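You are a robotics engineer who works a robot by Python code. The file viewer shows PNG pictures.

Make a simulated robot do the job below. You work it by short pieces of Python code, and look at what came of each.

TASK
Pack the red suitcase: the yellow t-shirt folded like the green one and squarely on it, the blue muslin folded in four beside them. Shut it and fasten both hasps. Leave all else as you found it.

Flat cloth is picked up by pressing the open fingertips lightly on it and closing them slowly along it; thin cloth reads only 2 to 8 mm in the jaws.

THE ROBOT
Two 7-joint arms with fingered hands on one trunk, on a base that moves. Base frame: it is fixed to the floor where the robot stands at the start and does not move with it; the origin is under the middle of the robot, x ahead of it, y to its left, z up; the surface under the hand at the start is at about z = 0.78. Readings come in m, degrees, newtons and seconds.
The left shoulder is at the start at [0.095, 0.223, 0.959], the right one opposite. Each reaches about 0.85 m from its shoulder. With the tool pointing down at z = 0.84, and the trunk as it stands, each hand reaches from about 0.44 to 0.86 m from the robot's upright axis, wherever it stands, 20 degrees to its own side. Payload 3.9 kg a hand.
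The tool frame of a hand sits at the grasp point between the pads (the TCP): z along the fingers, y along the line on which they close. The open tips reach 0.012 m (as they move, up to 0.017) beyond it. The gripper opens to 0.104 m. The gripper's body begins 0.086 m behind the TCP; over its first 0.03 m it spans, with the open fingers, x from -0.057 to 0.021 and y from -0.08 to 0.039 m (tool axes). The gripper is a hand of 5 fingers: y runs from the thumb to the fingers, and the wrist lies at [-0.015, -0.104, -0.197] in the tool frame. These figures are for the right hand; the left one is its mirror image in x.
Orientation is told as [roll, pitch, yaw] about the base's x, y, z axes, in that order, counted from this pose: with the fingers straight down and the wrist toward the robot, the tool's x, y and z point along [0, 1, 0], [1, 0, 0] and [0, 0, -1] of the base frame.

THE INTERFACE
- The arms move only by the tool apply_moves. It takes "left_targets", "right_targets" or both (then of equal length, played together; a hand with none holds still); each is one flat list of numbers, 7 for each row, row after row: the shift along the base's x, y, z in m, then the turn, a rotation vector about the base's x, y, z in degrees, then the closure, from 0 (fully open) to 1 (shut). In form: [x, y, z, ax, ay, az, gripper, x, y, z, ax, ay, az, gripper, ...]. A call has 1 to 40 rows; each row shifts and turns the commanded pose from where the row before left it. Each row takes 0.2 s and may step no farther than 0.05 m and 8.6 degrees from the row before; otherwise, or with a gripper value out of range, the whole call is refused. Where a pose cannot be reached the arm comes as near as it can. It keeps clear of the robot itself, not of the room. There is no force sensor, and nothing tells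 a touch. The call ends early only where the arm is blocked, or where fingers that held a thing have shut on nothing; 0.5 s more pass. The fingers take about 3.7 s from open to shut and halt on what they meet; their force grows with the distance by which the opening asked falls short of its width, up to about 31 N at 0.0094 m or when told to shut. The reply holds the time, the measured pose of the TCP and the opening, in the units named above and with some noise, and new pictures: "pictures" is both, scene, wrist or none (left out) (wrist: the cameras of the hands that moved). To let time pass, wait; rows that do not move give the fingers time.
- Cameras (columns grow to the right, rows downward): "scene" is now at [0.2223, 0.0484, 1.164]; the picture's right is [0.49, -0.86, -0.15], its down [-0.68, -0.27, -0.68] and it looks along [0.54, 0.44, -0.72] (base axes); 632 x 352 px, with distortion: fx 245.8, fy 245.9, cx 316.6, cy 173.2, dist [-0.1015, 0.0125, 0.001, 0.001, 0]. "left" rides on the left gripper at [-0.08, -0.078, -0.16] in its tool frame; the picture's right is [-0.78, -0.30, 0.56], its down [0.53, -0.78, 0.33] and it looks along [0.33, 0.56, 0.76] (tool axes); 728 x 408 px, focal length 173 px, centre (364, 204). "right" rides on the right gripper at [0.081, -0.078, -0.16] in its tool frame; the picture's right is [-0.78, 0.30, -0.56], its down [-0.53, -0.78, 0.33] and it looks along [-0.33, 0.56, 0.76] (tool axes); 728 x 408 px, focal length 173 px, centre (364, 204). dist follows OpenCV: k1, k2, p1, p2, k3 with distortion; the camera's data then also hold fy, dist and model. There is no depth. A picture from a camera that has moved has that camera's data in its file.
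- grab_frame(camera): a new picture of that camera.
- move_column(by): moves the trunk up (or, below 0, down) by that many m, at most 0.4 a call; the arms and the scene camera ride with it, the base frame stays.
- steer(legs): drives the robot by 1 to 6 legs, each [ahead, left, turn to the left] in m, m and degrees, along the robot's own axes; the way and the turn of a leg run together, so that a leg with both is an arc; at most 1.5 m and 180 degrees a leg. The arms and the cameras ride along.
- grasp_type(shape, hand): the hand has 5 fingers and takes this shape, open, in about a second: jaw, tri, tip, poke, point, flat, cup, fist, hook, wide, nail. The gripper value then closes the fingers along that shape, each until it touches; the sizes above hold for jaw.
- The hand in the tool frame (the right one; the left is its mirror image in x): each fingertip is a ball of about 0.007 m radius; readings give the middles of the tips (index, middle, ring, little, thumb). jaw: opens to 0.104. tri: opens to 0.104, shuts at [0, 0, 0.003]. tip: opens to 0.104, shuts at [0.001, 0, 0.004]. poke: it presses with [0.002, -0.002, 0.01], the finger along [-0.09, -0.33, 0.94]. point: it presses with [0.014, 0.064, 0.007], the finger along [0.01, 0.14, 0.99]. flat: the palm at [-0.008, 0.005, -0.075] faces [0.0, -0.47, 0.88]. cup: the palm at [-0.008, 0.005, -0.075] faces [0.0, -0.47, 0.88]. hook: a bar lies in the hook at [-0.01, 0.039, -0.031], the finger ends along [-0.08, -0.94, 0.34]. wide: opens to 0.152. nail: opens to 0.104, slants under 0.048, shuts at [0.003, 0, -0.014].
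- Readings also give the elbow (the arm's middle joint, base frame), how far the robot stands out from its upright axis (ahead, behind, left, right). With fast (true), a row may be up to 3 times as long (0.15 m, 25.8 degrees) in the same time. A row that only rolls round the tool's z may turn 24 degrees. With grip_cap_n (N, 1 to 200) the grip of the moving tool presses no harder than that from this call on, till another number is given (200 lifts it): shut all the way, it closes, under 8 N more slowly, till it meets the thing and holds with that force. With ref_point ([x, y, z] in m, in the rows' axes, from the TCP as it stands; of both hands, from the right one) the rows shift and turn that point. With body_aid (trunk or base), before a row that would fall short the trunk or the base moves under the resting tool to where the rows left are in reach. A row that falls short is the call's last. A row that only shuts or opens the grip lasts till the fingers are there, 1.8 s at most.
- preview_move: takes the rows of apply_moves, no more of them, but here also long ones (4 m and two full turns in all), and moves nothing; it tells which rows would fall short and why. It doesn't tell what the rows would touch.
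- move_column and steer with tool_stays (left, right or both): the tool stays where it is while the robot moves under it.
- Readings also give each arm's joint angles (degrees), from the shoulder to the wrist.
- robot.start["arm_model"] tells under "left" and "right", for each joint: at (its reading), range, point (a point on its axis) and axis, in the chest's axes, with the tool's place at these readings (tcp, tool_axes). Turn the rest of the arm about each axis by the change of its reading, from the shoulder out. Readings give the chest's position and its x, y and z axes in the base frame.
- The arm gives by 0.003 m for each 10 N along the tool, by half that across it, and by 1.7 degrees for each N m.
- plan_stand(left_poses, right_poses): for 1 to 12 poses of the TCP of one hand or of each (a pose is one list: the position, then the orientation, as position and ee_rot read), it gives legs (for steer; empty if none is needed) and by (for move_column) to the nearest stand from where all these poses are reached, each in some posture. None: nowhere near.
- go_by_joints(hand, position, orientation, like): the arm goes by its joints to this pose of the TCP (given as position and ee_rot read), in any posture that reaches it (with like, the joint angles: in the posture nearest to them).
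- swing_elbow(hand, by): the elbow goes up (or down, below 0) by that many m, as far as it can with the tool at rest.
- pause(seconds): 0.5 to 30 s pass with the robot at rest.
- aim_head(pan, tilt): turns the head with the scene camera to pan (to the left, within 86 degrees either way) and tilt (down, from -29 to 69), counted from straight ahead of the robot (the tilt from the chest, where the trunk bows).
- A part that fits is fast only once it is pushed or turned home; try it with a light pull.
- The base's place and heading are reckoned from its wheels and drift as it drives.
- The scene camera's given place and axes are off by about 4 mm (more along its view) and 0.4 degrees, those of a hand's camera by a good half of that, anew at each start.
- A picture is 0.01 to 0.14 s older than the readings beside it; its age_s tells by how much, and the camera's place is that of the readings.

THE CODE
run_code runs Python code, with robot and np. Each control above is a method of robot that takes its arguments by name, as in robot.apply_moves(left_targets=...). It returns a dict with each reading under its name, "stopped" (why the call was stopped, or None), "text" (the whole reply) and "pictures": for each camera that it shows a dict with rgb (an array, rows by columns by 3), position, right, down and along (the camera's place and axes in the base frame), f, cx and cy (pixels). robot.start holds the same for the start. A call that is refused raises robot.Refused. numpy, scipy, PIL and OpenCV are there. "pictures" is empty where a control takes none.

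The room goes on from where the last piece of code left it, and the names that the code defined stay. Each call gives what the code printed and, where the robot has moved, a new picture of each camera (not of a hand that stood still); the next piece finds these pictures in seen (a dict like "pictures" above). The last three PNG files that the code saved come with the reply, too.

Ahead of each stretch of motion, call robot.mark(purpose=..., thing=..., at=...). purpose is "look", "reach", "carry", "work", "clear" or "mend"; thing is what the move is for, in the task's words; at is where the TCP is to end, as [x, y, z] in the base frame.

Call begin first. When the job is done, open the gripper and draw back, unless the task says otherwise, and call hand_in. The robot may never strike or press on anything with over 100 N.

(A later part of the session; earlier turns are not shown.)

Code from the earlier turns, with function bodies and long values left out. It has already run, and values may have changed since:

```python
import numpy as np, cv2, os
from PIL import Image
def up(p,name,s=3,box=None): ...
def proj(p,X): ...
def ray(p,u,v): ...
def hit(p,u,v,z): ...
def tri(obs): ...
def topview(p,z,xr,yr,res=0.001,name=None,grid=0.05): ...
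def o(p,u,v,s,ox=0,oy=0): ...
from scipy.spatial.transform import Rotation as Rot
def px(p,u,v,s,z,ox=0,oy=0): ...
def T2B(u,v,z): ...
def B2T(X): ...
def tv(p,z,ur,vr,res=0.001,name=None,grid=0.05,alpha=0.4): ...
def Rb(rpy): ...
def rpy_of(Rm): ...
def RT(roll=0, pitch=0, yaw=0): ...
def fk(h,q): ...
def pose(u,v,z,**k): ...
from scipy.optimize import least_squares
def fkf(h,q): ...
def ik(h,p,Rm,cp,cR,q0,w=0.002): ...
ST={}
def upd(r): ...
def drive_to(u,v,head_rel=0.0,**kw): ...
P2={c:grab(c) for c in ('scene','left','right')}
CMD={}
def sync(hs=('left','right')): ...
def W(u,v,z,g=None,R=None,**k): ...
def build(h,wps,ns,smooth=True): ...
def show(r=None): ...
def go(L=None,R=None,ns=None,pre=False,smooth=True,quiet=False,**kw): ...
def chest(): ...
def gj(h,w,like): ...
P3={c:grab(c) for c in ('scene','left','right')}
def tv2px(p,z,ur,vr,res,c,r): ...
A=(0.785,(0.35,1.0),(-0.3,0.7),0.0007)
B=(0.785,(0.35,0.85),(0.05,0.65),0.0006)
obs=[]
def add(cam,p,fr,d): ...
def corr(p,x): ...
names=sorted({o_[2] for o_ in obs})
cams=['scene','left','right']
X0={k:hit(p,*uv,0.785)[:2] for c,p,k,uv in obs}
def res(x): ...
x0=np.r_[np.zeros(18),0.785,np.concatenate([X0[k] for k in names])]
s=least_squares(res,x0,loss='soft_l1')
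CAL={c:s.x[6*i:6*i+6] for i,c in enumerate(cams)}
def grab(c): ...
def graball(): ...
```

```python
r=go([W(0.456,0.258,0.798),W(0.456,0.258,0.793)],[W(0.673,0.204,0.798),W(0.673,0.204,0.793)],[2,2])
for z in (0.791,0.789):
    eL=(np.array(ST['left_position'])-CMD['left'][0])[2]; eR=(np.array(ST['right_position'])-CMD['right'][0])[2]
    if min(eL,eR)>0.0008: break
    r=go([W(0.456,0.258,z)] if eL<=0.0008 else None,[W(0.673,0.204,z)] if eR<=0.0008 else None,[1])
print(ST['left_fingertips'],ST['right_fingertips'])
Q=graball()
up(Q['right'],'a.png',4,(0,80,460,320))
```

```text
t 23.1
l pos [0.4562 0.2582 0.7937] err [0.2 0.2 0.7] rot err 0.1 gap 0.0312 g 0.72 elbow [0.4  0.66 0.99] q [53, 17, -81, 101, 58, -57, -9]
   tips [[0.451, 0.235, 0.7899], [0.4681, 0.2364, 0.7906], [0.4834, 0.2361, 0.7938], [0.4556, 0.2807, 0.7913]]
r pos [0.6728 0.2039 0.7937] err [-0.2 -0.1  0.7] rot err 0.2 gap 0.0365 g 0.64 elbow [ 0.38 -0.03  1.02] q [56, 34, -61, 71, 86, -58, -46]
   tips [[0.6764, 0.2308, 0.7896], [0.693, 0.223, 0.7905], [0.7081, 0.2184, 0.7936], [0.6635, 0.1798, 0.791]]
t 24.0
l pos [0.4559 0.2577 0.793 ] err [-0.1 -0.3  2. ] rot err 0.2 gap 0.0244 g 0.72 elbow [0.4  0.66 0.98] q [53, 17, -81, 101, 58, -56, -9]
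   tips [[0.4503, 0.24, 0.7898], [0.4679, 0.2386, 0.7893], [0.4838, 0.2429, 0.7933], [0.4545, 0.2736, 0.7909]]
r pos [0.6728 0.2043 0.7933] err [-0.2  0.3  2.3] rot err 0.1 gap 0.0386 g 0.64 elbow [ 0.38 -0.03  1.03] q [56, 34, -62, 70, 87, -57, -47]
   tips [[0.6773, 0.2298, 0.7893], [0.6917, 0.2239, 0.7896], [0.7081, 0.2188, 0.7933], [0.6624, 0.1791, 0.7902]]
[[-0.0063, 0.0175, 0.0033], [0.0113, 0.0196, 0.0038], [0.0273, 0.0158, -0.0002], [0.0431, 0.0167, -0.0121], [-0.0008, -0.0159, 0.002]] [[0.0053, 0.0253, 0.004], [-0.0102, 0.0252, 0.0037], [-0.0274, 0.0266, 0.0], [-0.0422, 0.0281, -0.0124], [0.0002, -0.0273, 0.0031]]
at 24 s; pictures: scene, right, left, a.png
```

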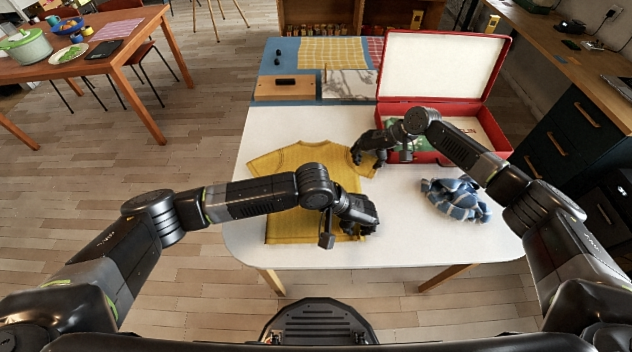

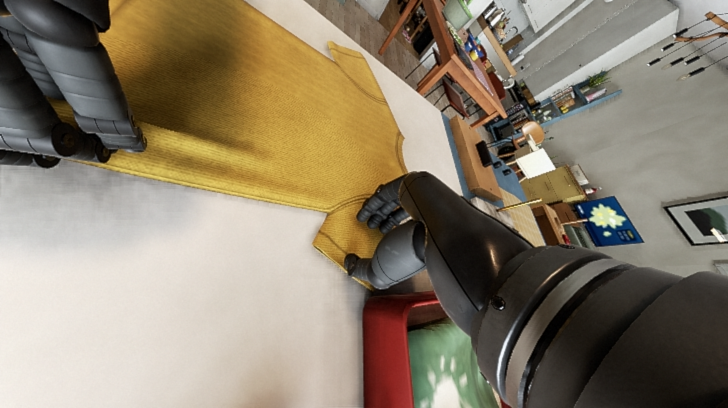

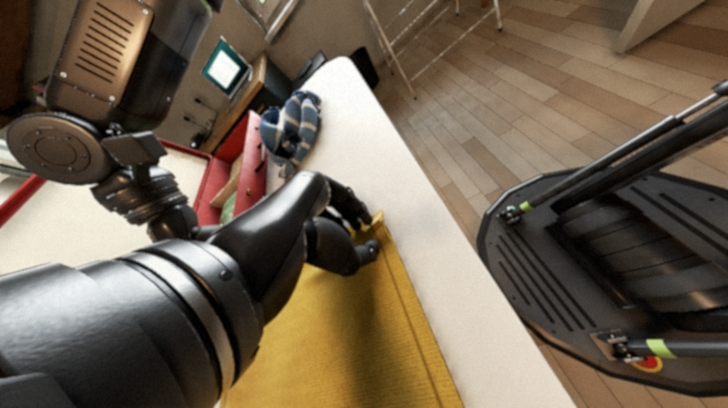

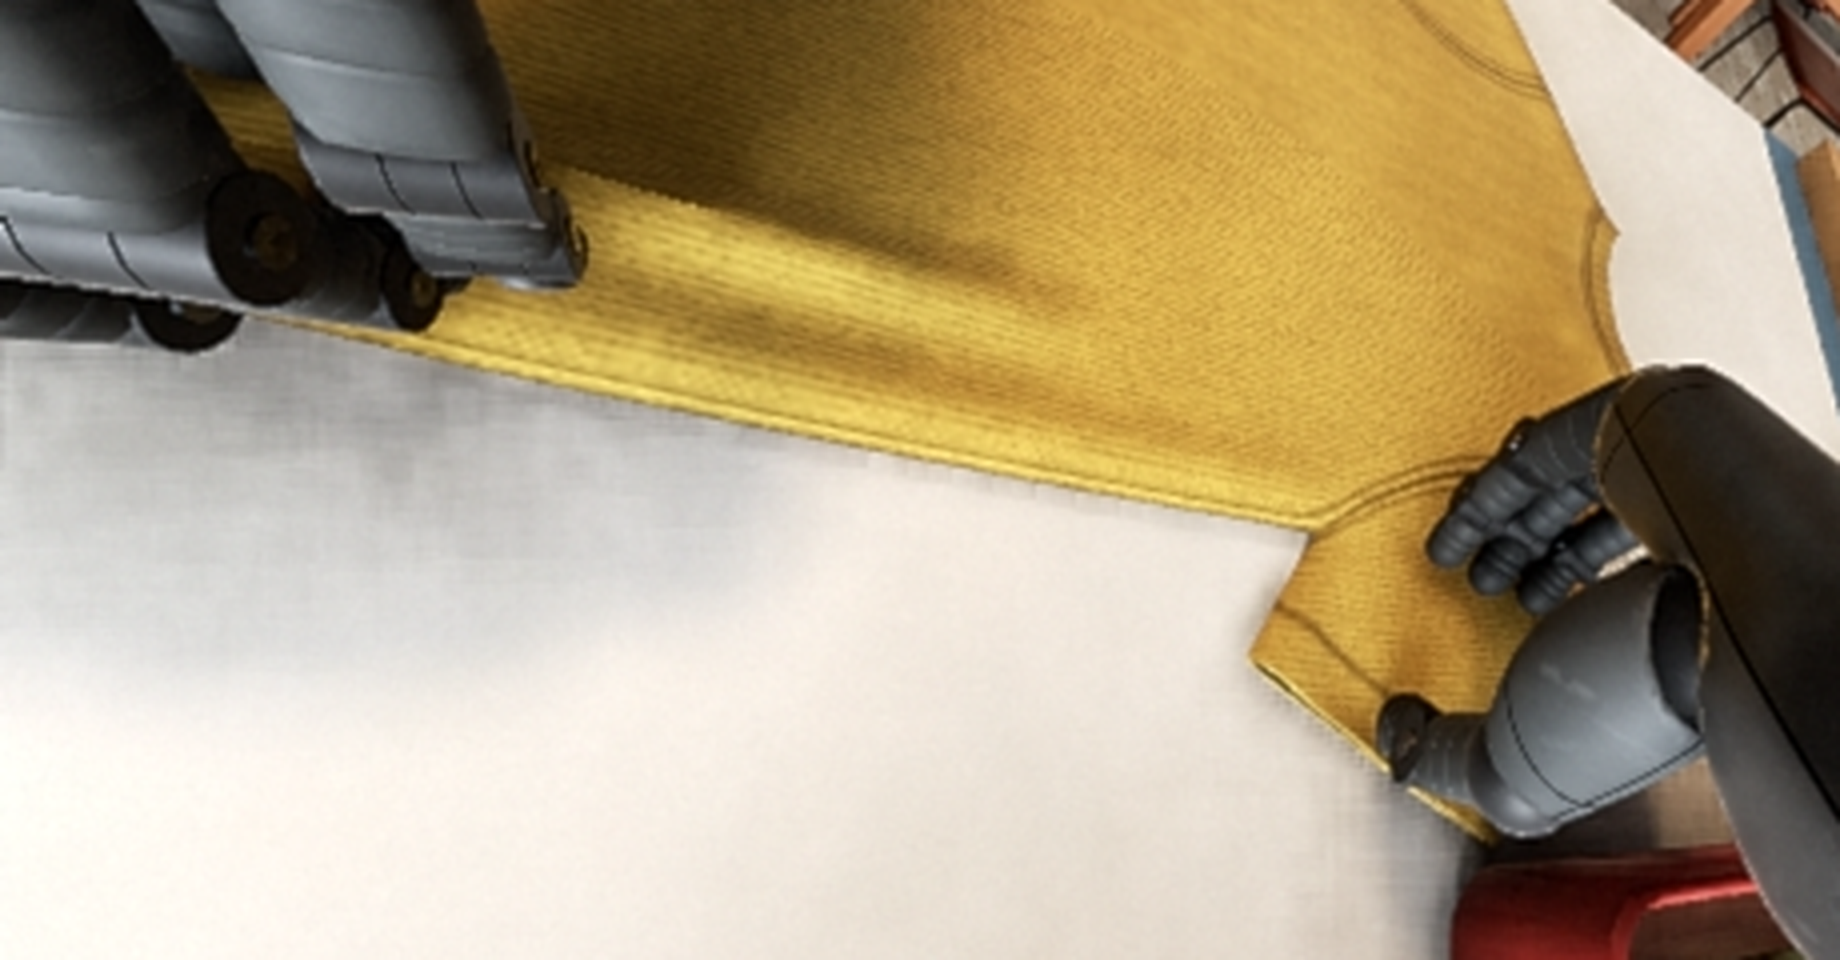

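```python
r=go([W(0.456,0.266,0.7915,1.0),W(0.456,0.266,0.7918,1.0)],[W(0.678,0.217,0.7915,1.0),W(0.678,0.217,0.7918,1.0)],[9,3])
print(ST['left_fingertips'],ST['right_fingertips'])
Q=graball()
up(Q['right'],'a.png',4,(0,80,460,320)); up(Q['left'],'b.png',5,(260,150,460,330))
```

```text
t 27.1
l pos [0.4551 0.2658 0.7931] err [-0.9 -0.2  1.3] rot err 0.1 gap 0.002 g 1.00 elbow [0.4  0.67 0.99] q [53, 19, -81, 102, 59, -56, -10]
   tips [[0.4504, 0.2565, 0.7891], [0.4674, 0.2599, 0.7899], [0.4823, 0.2641, 0.7924], [0.4557, 0.2596, 0.7961]]
r pos [0.6778 0.2173 0.7939] err [-0.2  0.3  2.1] rot err 0.2 gap 0.0006 g 1.00 elbow [ 0.38 -0.02  1.03] q [57, 32, -63, 69, 86, -57, -46]
   tips [[0.6762, 0.231, 0.7894], [0.688, 0.2153, 0.7929], [0.7038, 0.2097, 0.7923], [0.674, 0.2189, 0.7943]]
[[-0.005, 0.0091, 0.004], [0.0121, 0.0063, 0.0032], [0.0272, 0.0026, 0.0007], [0.0429, 0.0048, -0.012], [0.0004, 0.0062, -0.003]] [[0.0066, 0.0121, 0.0045], [-0.0102, 0.0019, 0.001], [-0.027, 0.0026, 0.0016], [-0.0421, 0.0034, -0.0122], [0.0041, 0.0, -0.0004]]
at 27 s; pictures: scene, right, left, a.png, b.png
```

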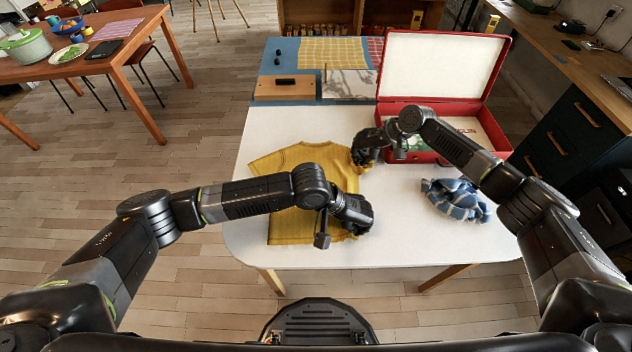

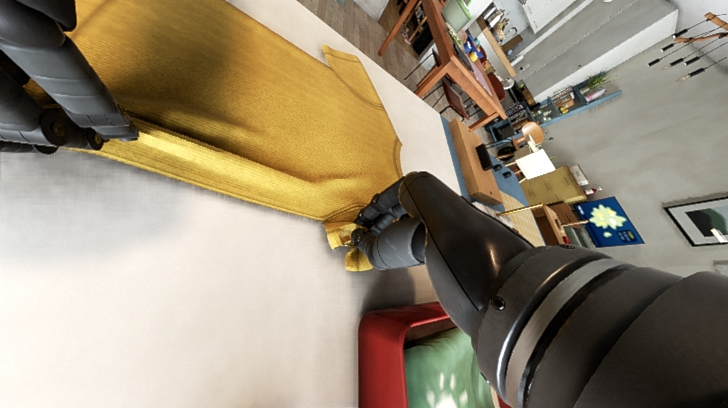

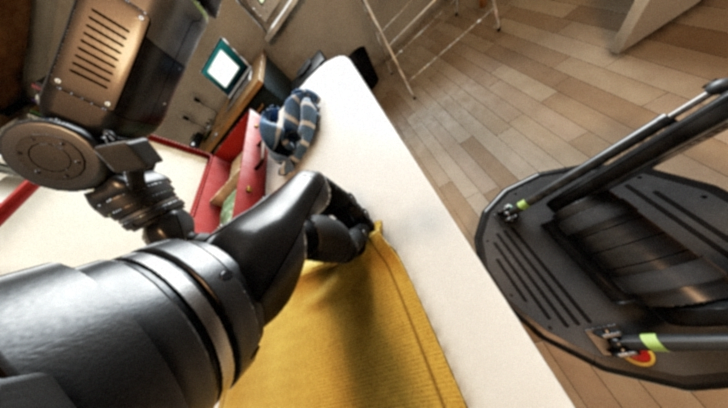

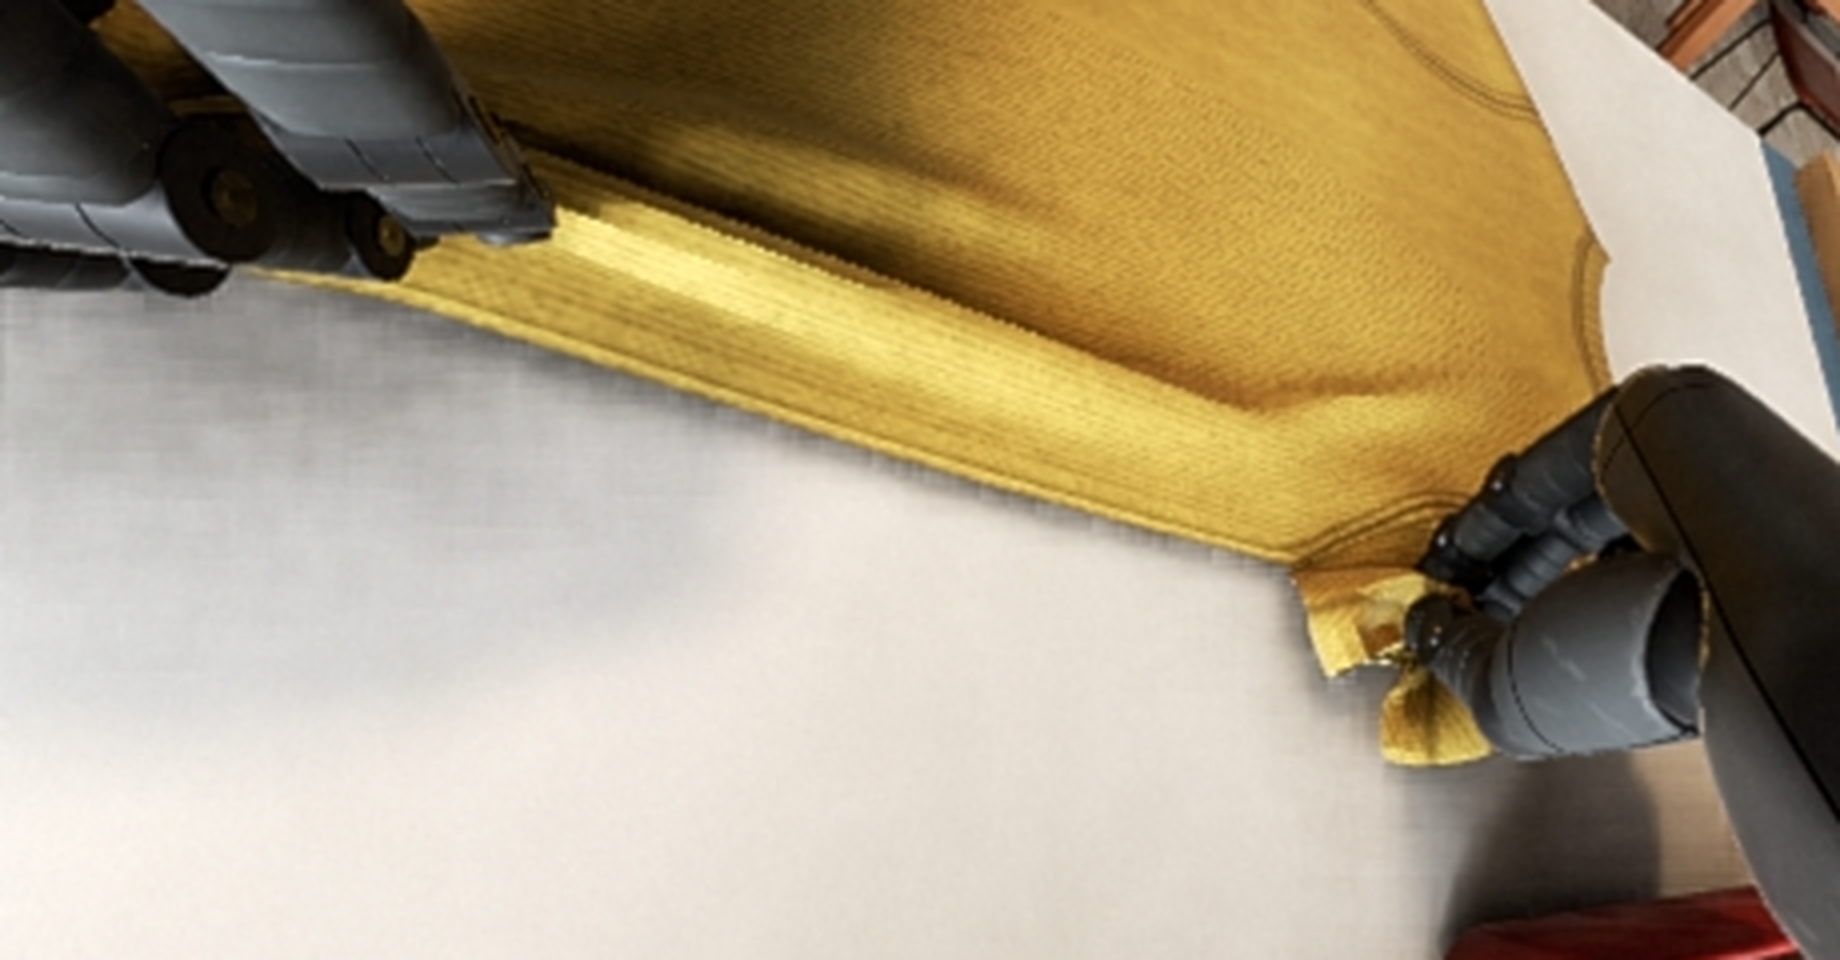

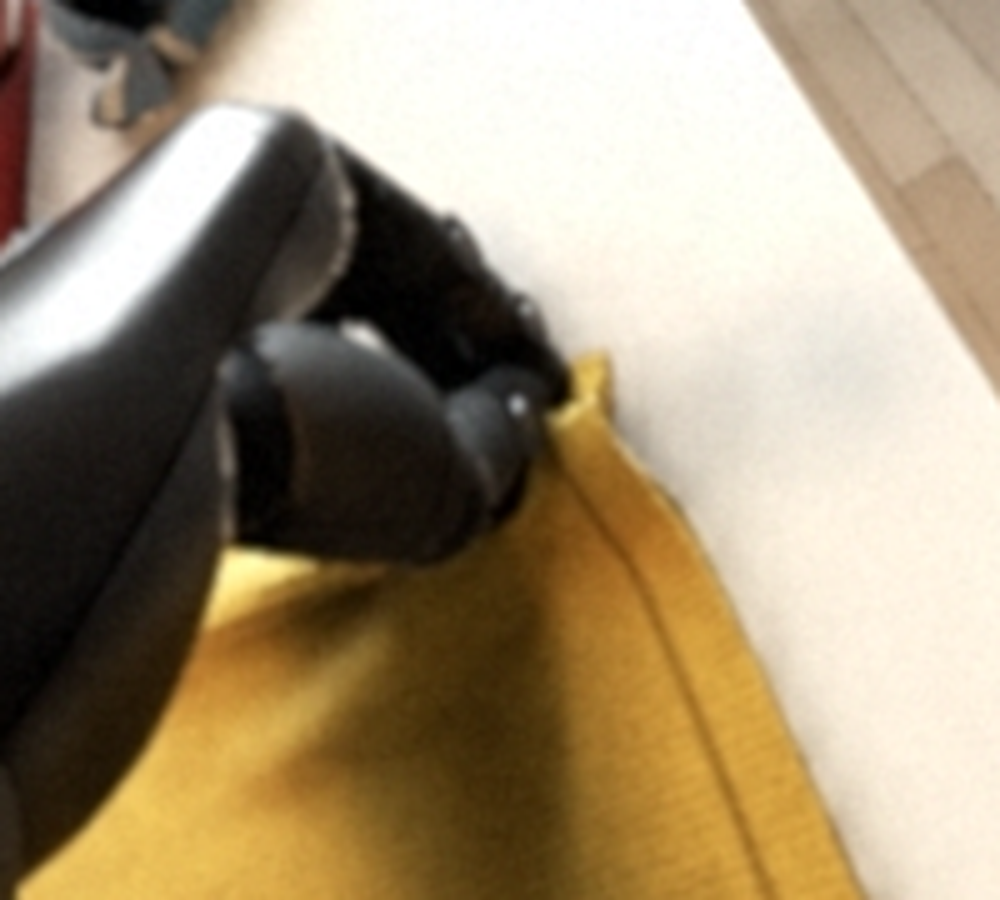

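```python
robot.mark(purpose="work",thing="yellow t-shirt, fold right side in",at=list(T2B(0.678,0.365,0.81)))
r=go([W(0.456,0.272,0.812,yaw=-88),W(0.456,0.295,0.826,yaw=-88,roll=-8)],[W(0.678,0.235,0.835,yaw=72),W(0.678,0.29,0.865,yaw=80,roll=-10)],[4,4],grip_cap_n=12)
print(ST['left_fingertips'],ST['right_fingertips'])
Q=graball()
up(Q['right'],'a.png',4,(0,80,460,320)); up(Q['left'],'b.png',5,(260,150,500,400)); up(Q['scene'],'c.png',6,(220,110,430,280))
```

```text
t 29.6
l pos [0.4562 0.2954 0.8263] err [0.2 0.4 0.3] rot err 0.2 gap 0.0 g 1.00 elbow [0.38 0.72 0.99] q [51, 28, -76, 110, 65, -51, -15]
   tips [[0.4492, 0.2872, 0.824], [0.4681, 0.2897, 0.8239], [0.4835, 0.2952, 0.8262], [0.4584, 0.2907, 0.8293]]
r pos [0.6778 0.29   0.865 ] err [-0.2  0.  -0. ] rot err 0.2 gap 0.0 g 1.00 elbow [0.44 0.03 1.07] q [69, 21, -69, 68, 82, -71, -41]
   tips [[0.6715, 0.3015, 0.8561], [0.6884, 0.2894, 0.8627], [0.7047, 0.2855, 0.8641], [0.6739, 0.2896, 0.864]]
[[-0.0073, 0.0075, 0.0035], [0.0117, 0.0057, 0.0031], [0.0272, 0.0012, 0.0], [0.0435, 0.0035, -0.0121], [0.002, 0.0051, -0.0023]] [[0.0084, 0.0116, 0.0068], [-0.0105, 0.0016, 0.0023], [-0.0273, 0.0004, 0.0016], [-0.0423, 0.0029, -0.0122], [0.0038, -0.0009, 0.0011]]
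at 30 s; pictures: scene, right, left, a.png, b.png, c.png
```

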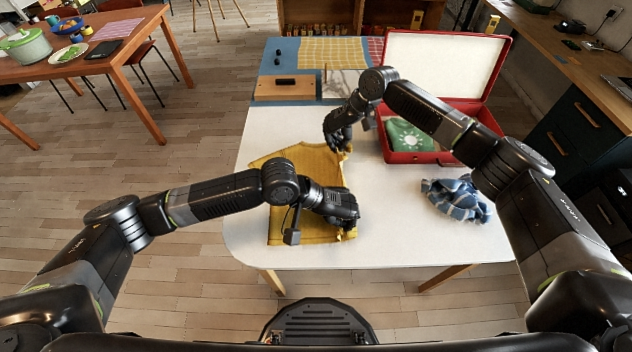

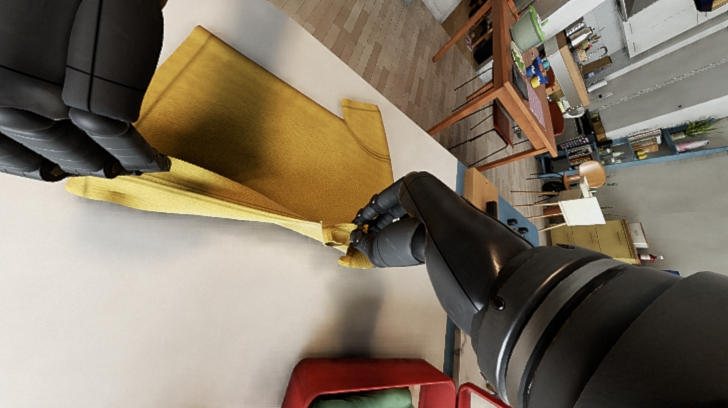

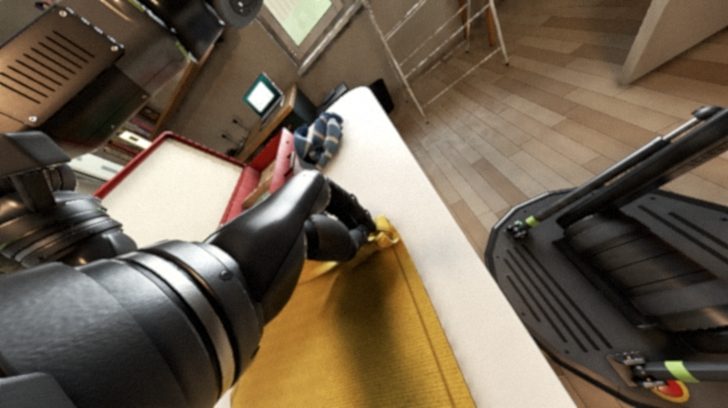

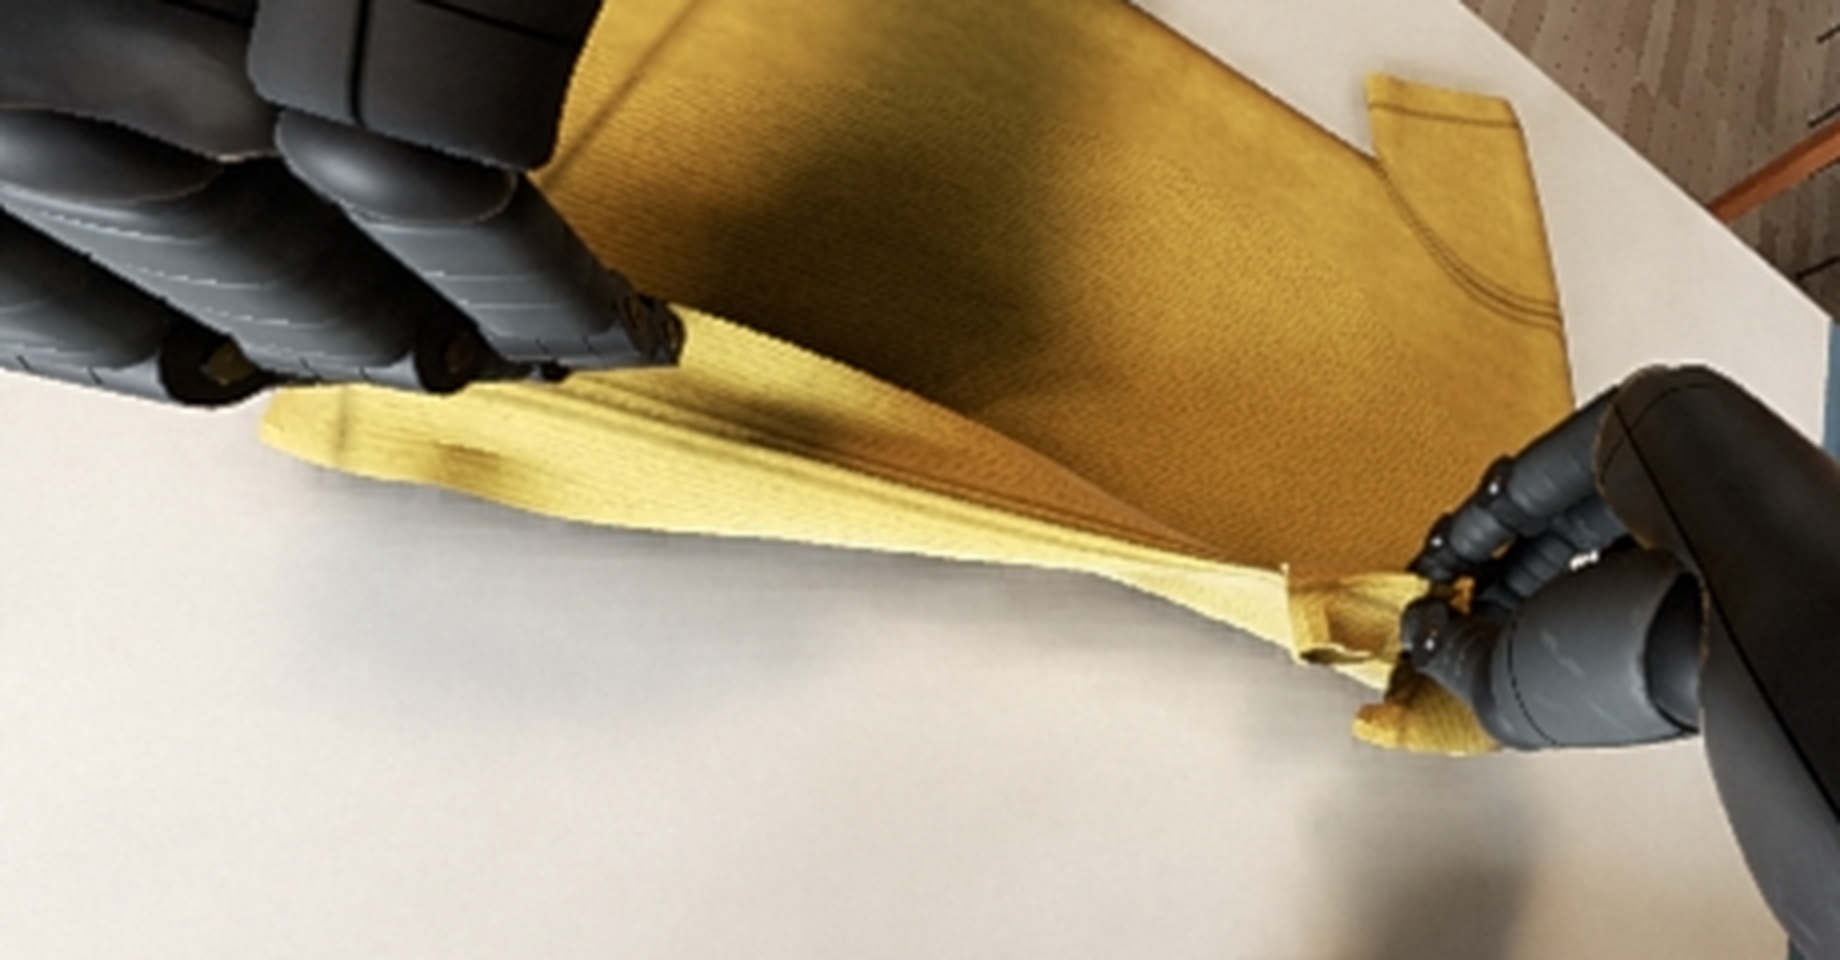

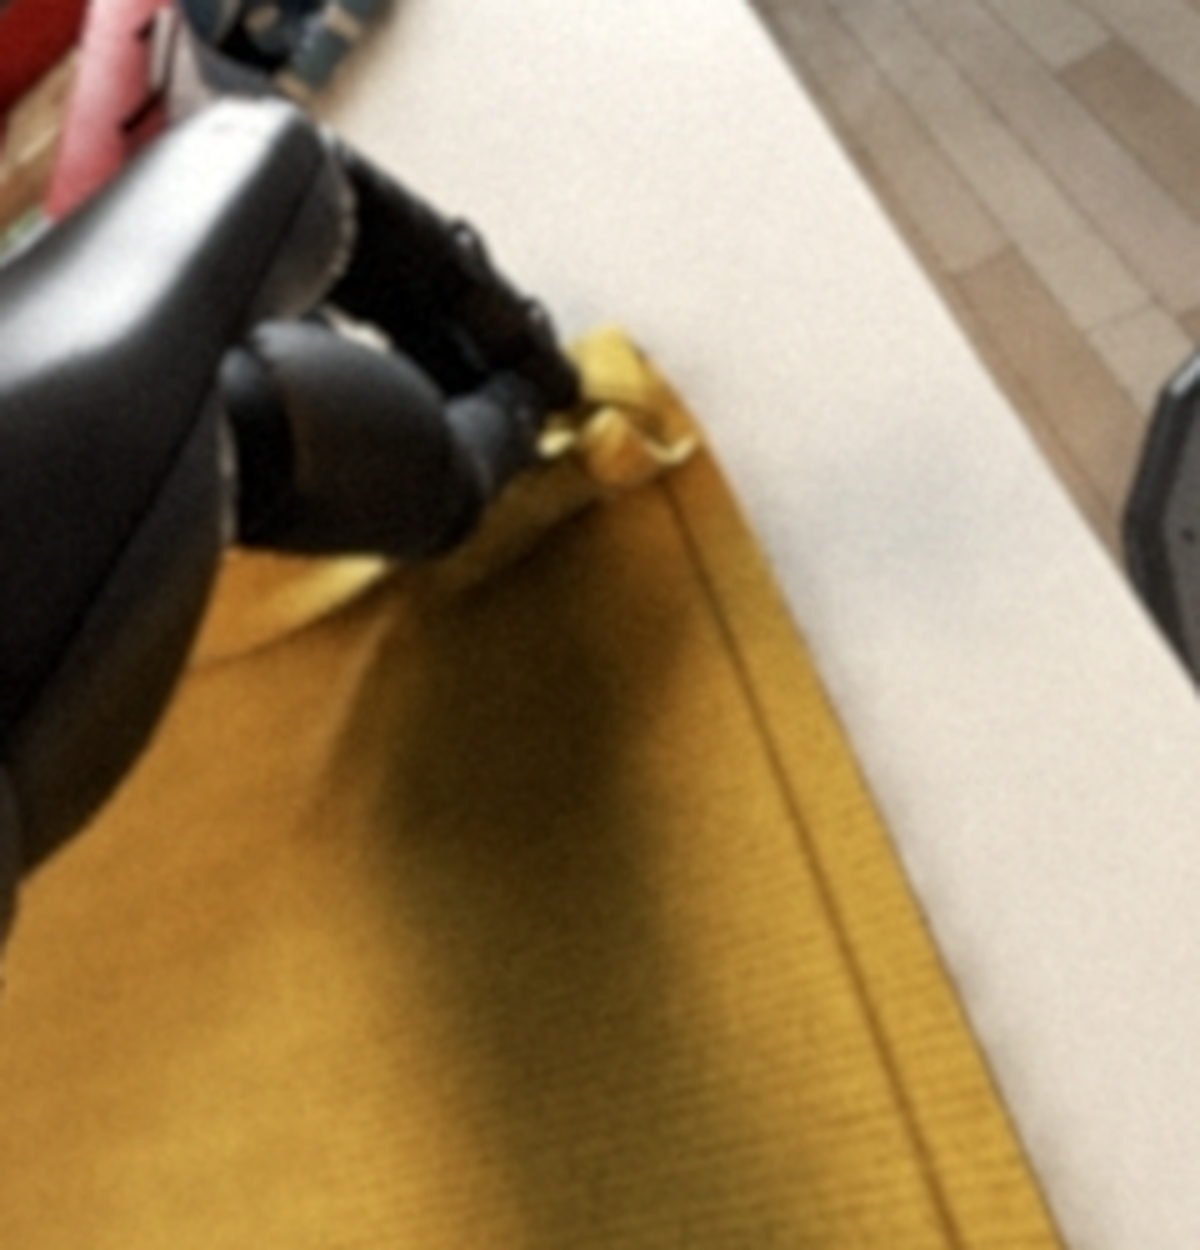

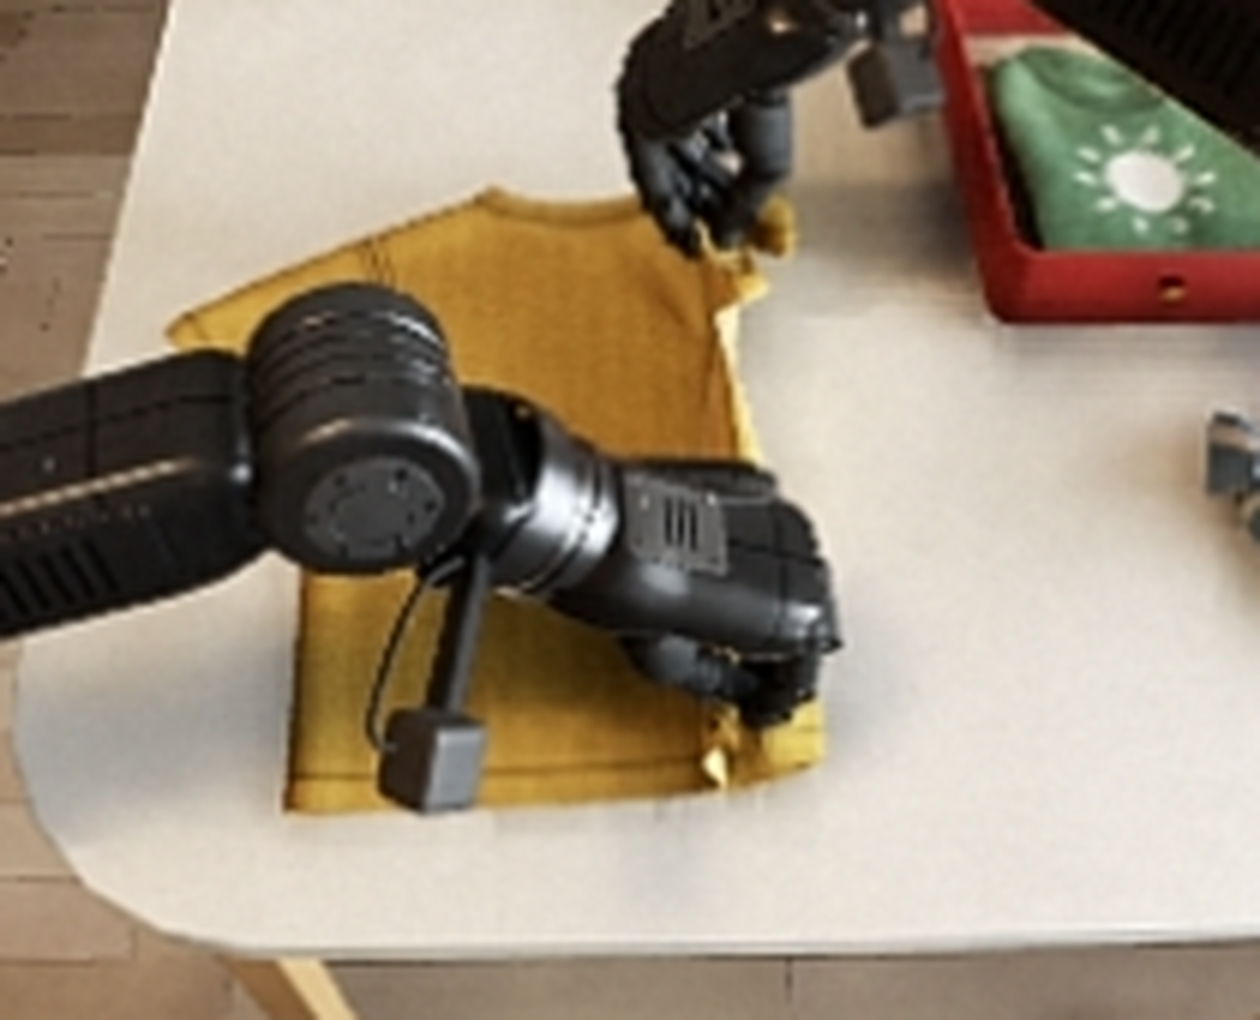

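```python
r=go([W(0.456,0.318,0.822,yaw=-88,roll=-14),W(0.456,0.332,0.812,yaw=-88,roll=-18)],[W(0.678,0.335,0.85,yaw=88,roll=-18),W(0.678,0.362,0.818,yaw=92,roll=-24)],[4,4])
Q=graball()
up(Q['right'],'a.png',4,(0,80,460,380)); up(Q['left'],'b.png',5,(260,150,500,400))
Image.fromarray(np.hstack([tv(Q[k],0.788,(0.38,0.83),(0.17,0.62),0.0007) for k in ('scene','right','left')])).save('c.png')
```

```text
STOPPED: stopped in row 8 (left hand): the held thing left the tool; the commanded pose is now the measured one
time: 32.3
left_position: [0.3349, 0.4556, 0.8122]
left_ee_rot: [-0.9, -18.0, -70.2]
left_finger_gap: 0.0
left_shape: jaw
left_fingertips: [[-0.0073, 0.0075, 0.0035], [0.0103, 0.0054, 0.0039], [0.0272, 0.0012, 0.0], [0.0419, 0.0032, -0.012], [0.0015, 0.0043, -0.0012]]
left_joint angles: [45.6, 38.0, -74.8, 110.2, 79.1, -37.9, -33.4]
left_elbow: [0.093, 0.835, 0.992]
right_position: [0.5374, 0.5504, 0.8187]
right_ee_rot: [0.9, 24.0, 109.5]
right_finger_gap: 0.0
right_shape: jaw
right_fingertips: [[0.0084, 0.0116, 0.0068], [-0.0105, 0.0016, 0.0023], [-0.0273, 0.0004, 0.0016], [-0.0423, 0.0029, -
t 32.3
l pos [0.4564 0.3338 0.8122] err [0.4 1.8 0.2] rot err 0.3 gap 0.0 g 1.00 elbow [0.34 0.77 0.99] q [46, 38, -75, 110, 79, -38, -33]
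   tips [[0.4494, 0.3253, 0.8113], [0.4669, 0.3278, 0.81], [0.4836, 0.3336, 0.8122], [0.4581, 0.3301, 0.8146]]
r pos [0.678  0.3633 0.8187] err [0.  1.3 0.7] rot err 0.2 gap 0.0 g 1.00 elbow [0.46 0.16 1.08] q [74, -2, -80, 40, 81, -76, -52]
   tips [[0.6693, 0.3709, 0.8079], [0.6885, 0.3642, 0.8158], [0.7053, 0.3638, 0.8167], [0.6743, 0.3619, 0.8181]]
at 32 s; pictures: scene, right, left, a.png, b.png, c.png
```

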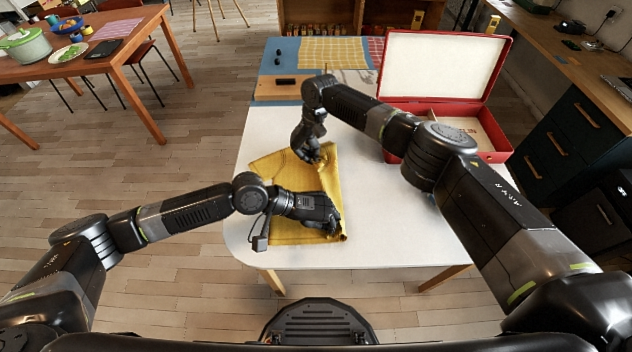

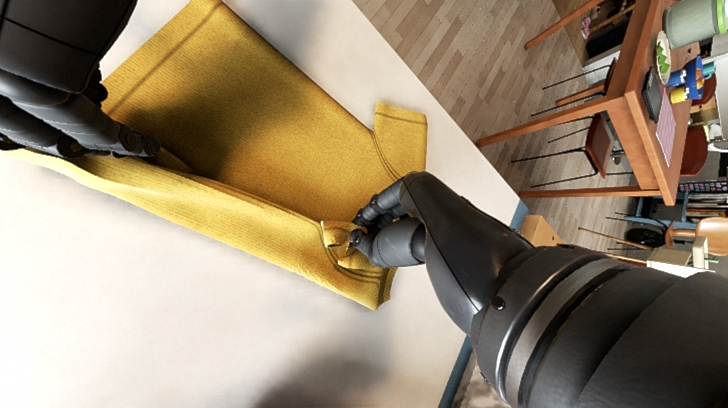

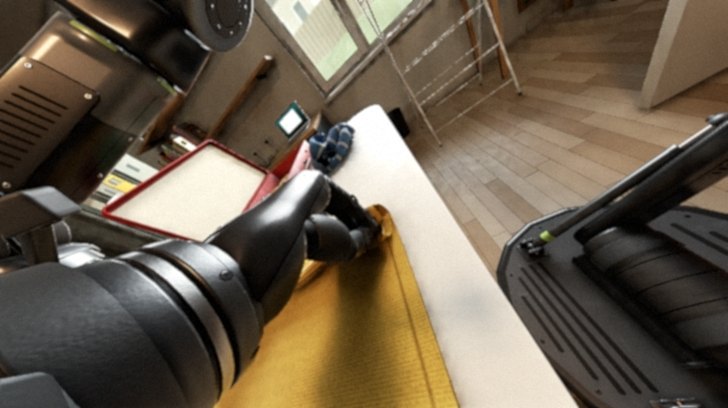

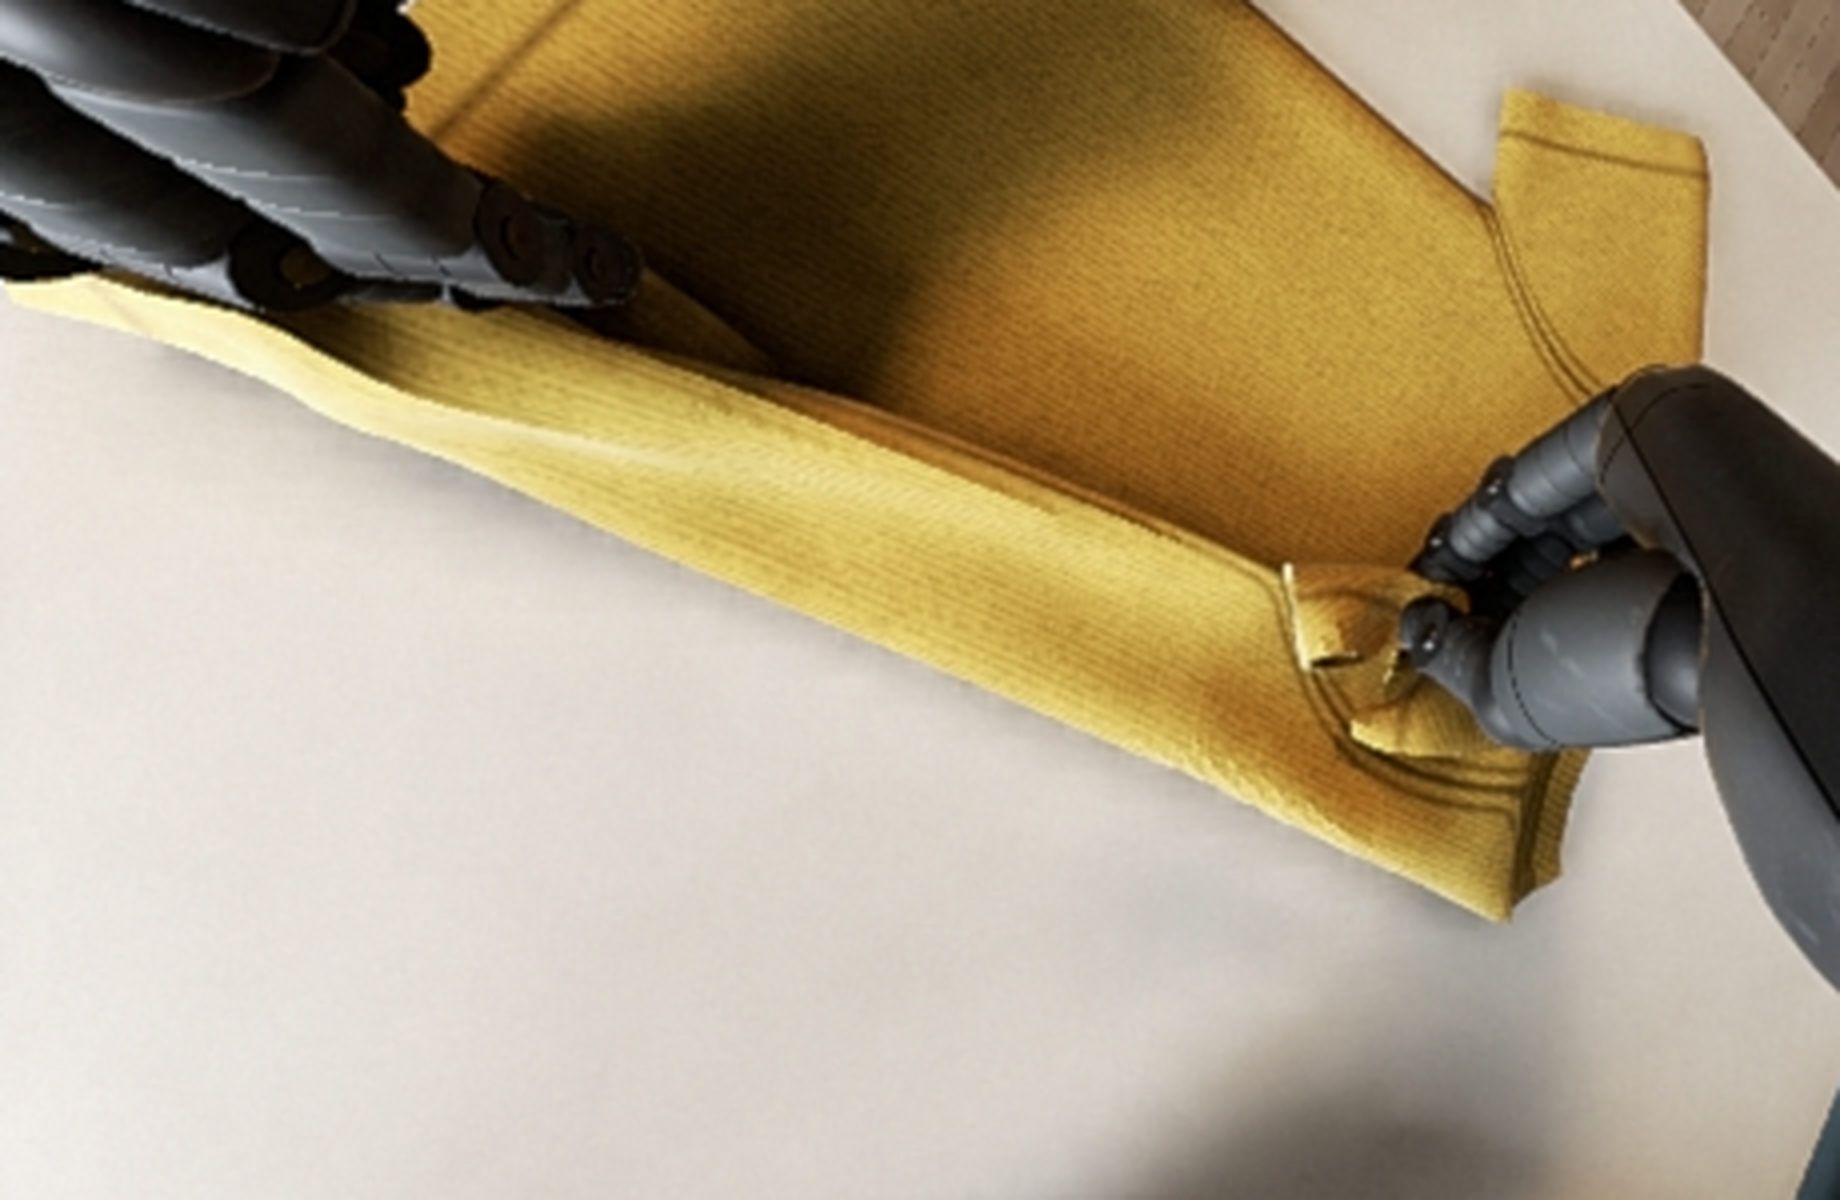

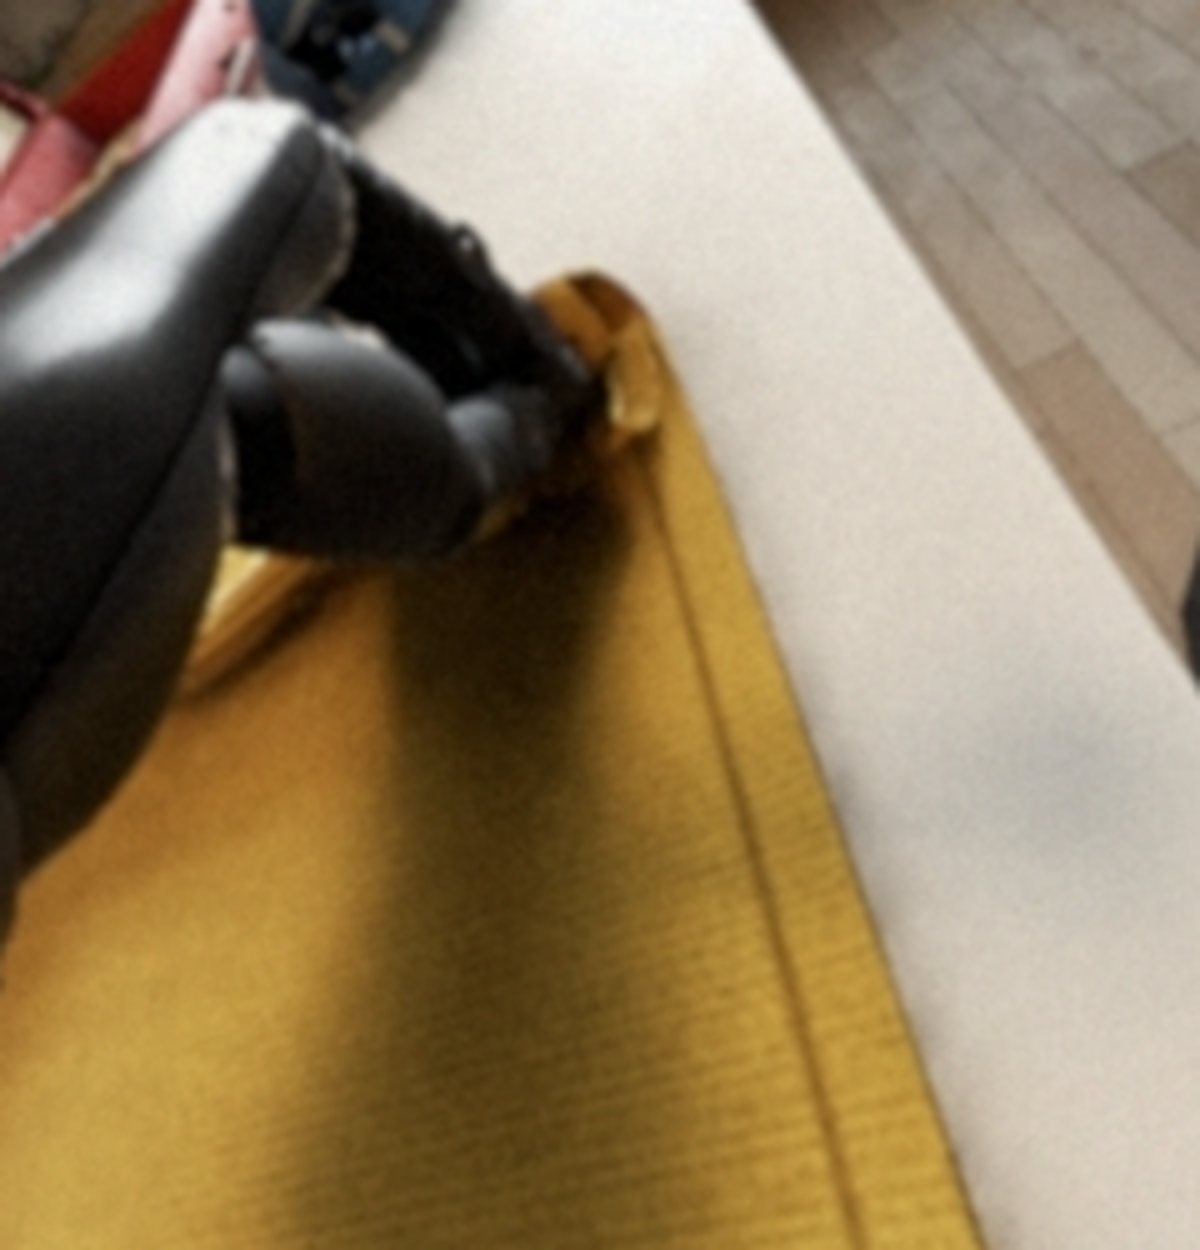

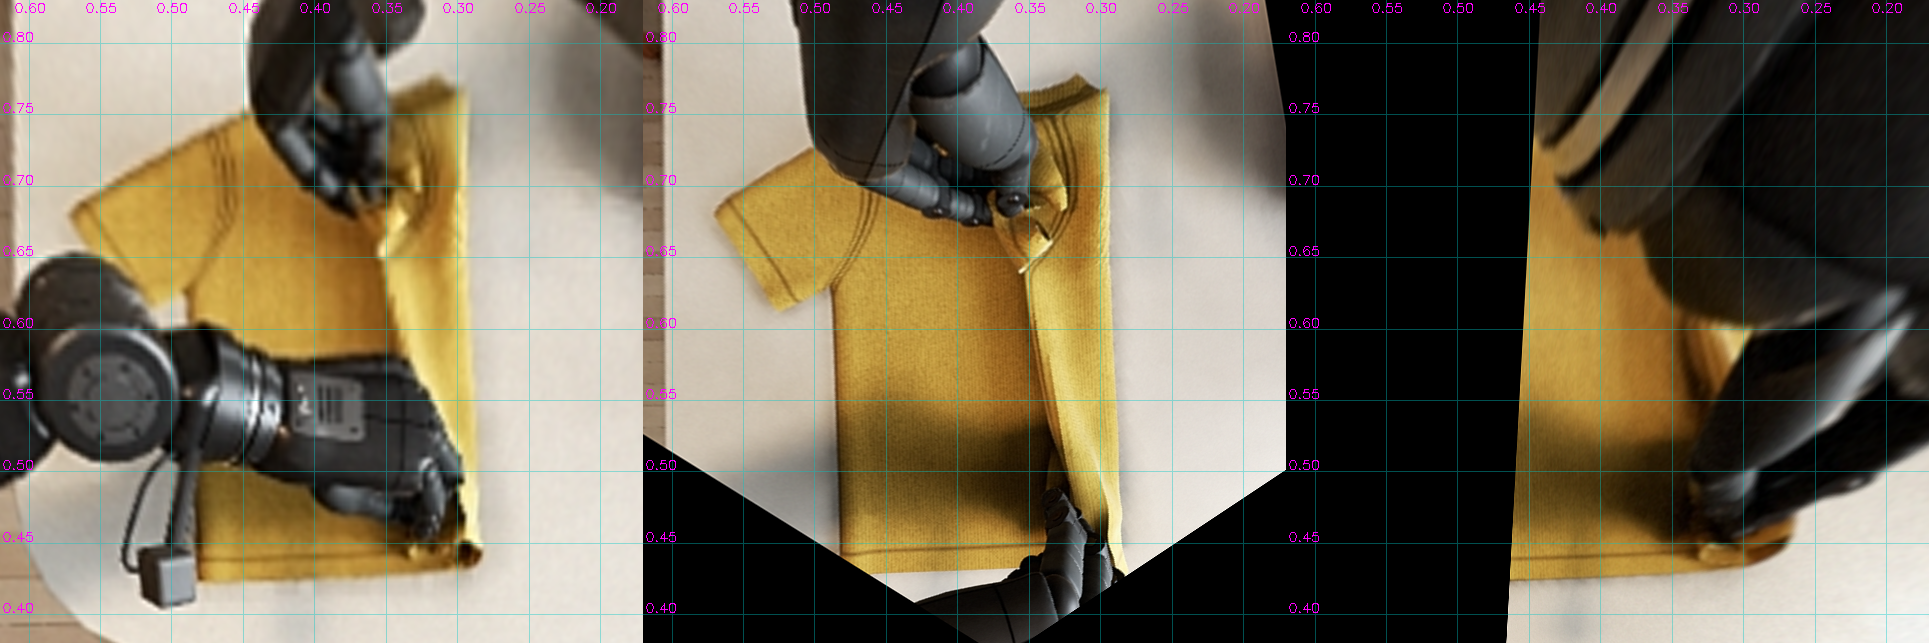

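```python
sync()
robot.mark(purpose="work",thing="yellow t-shirt, lay the right side flat",at=list(T2B(0.678,0.41,0.83)))
r=go([W(0.456,0.332,0.812,1.0,yaw=-88,roll=-18),W(0.456,0.345,0.812,0.7,yaw=-88,roll=-14),W(0.456,0.385,0.81,0.62,yaw=-88,roll=-8)],
     [W(0.678,0.347,0.818,1.0,yaw=92,roll=-22),W(0.678,0.362,0.820,0.7,yaw=90,roll=-14),W(0.678,0.40,0.818,0.62,yaw=86,roll=-4)],[3,7,5])
Q=graball()
up(Q['right'],'a.png',4,(0,80,460,380)); up(Q['left'],'b.png',5,(260,150,500,400))
Image.fromarray(np.hstack([tv(Q[k],0.788,(0.38,0.83),(0.17,0.62),0.0007) for k in ('scene','right','left')])).save('c.png')
```

```text
t 36.7
l pos [0.4558 0.3823 0.8103] err [-0.2 -2.7  0.3] rot err 0.4 gap 0.0406 g 0.62 elbow [0.34 0.79 1.01] q [49, 42, -76, 114, 75, -46, -27]
   tips [[0.4509, 0.3541, 0.81], [0.4674, 0.3551, 0.8103], [0.4838, 0.3551, 0.813], [0.4545, 0.4092, 0.8031]]
r pos [0.6779 0.3986 0.8178] err [-0.1 -1.4 -0.2] rot err 0.2 gap 0.0408 g 0.62 elbow [0.45 0.12 1.05] q [67, 6, -70, 50, 85, -64, -52]
   tips [[0.6733, 0.4257, 0.8119], [0.6909, 0.4244, 0.8119], [0.7071, 0.4241, 0.8165], [0.676, 0.3711, 0.8174]]
at 37 s; pictures: scene, right, left, a.png, b.png, c.png
```

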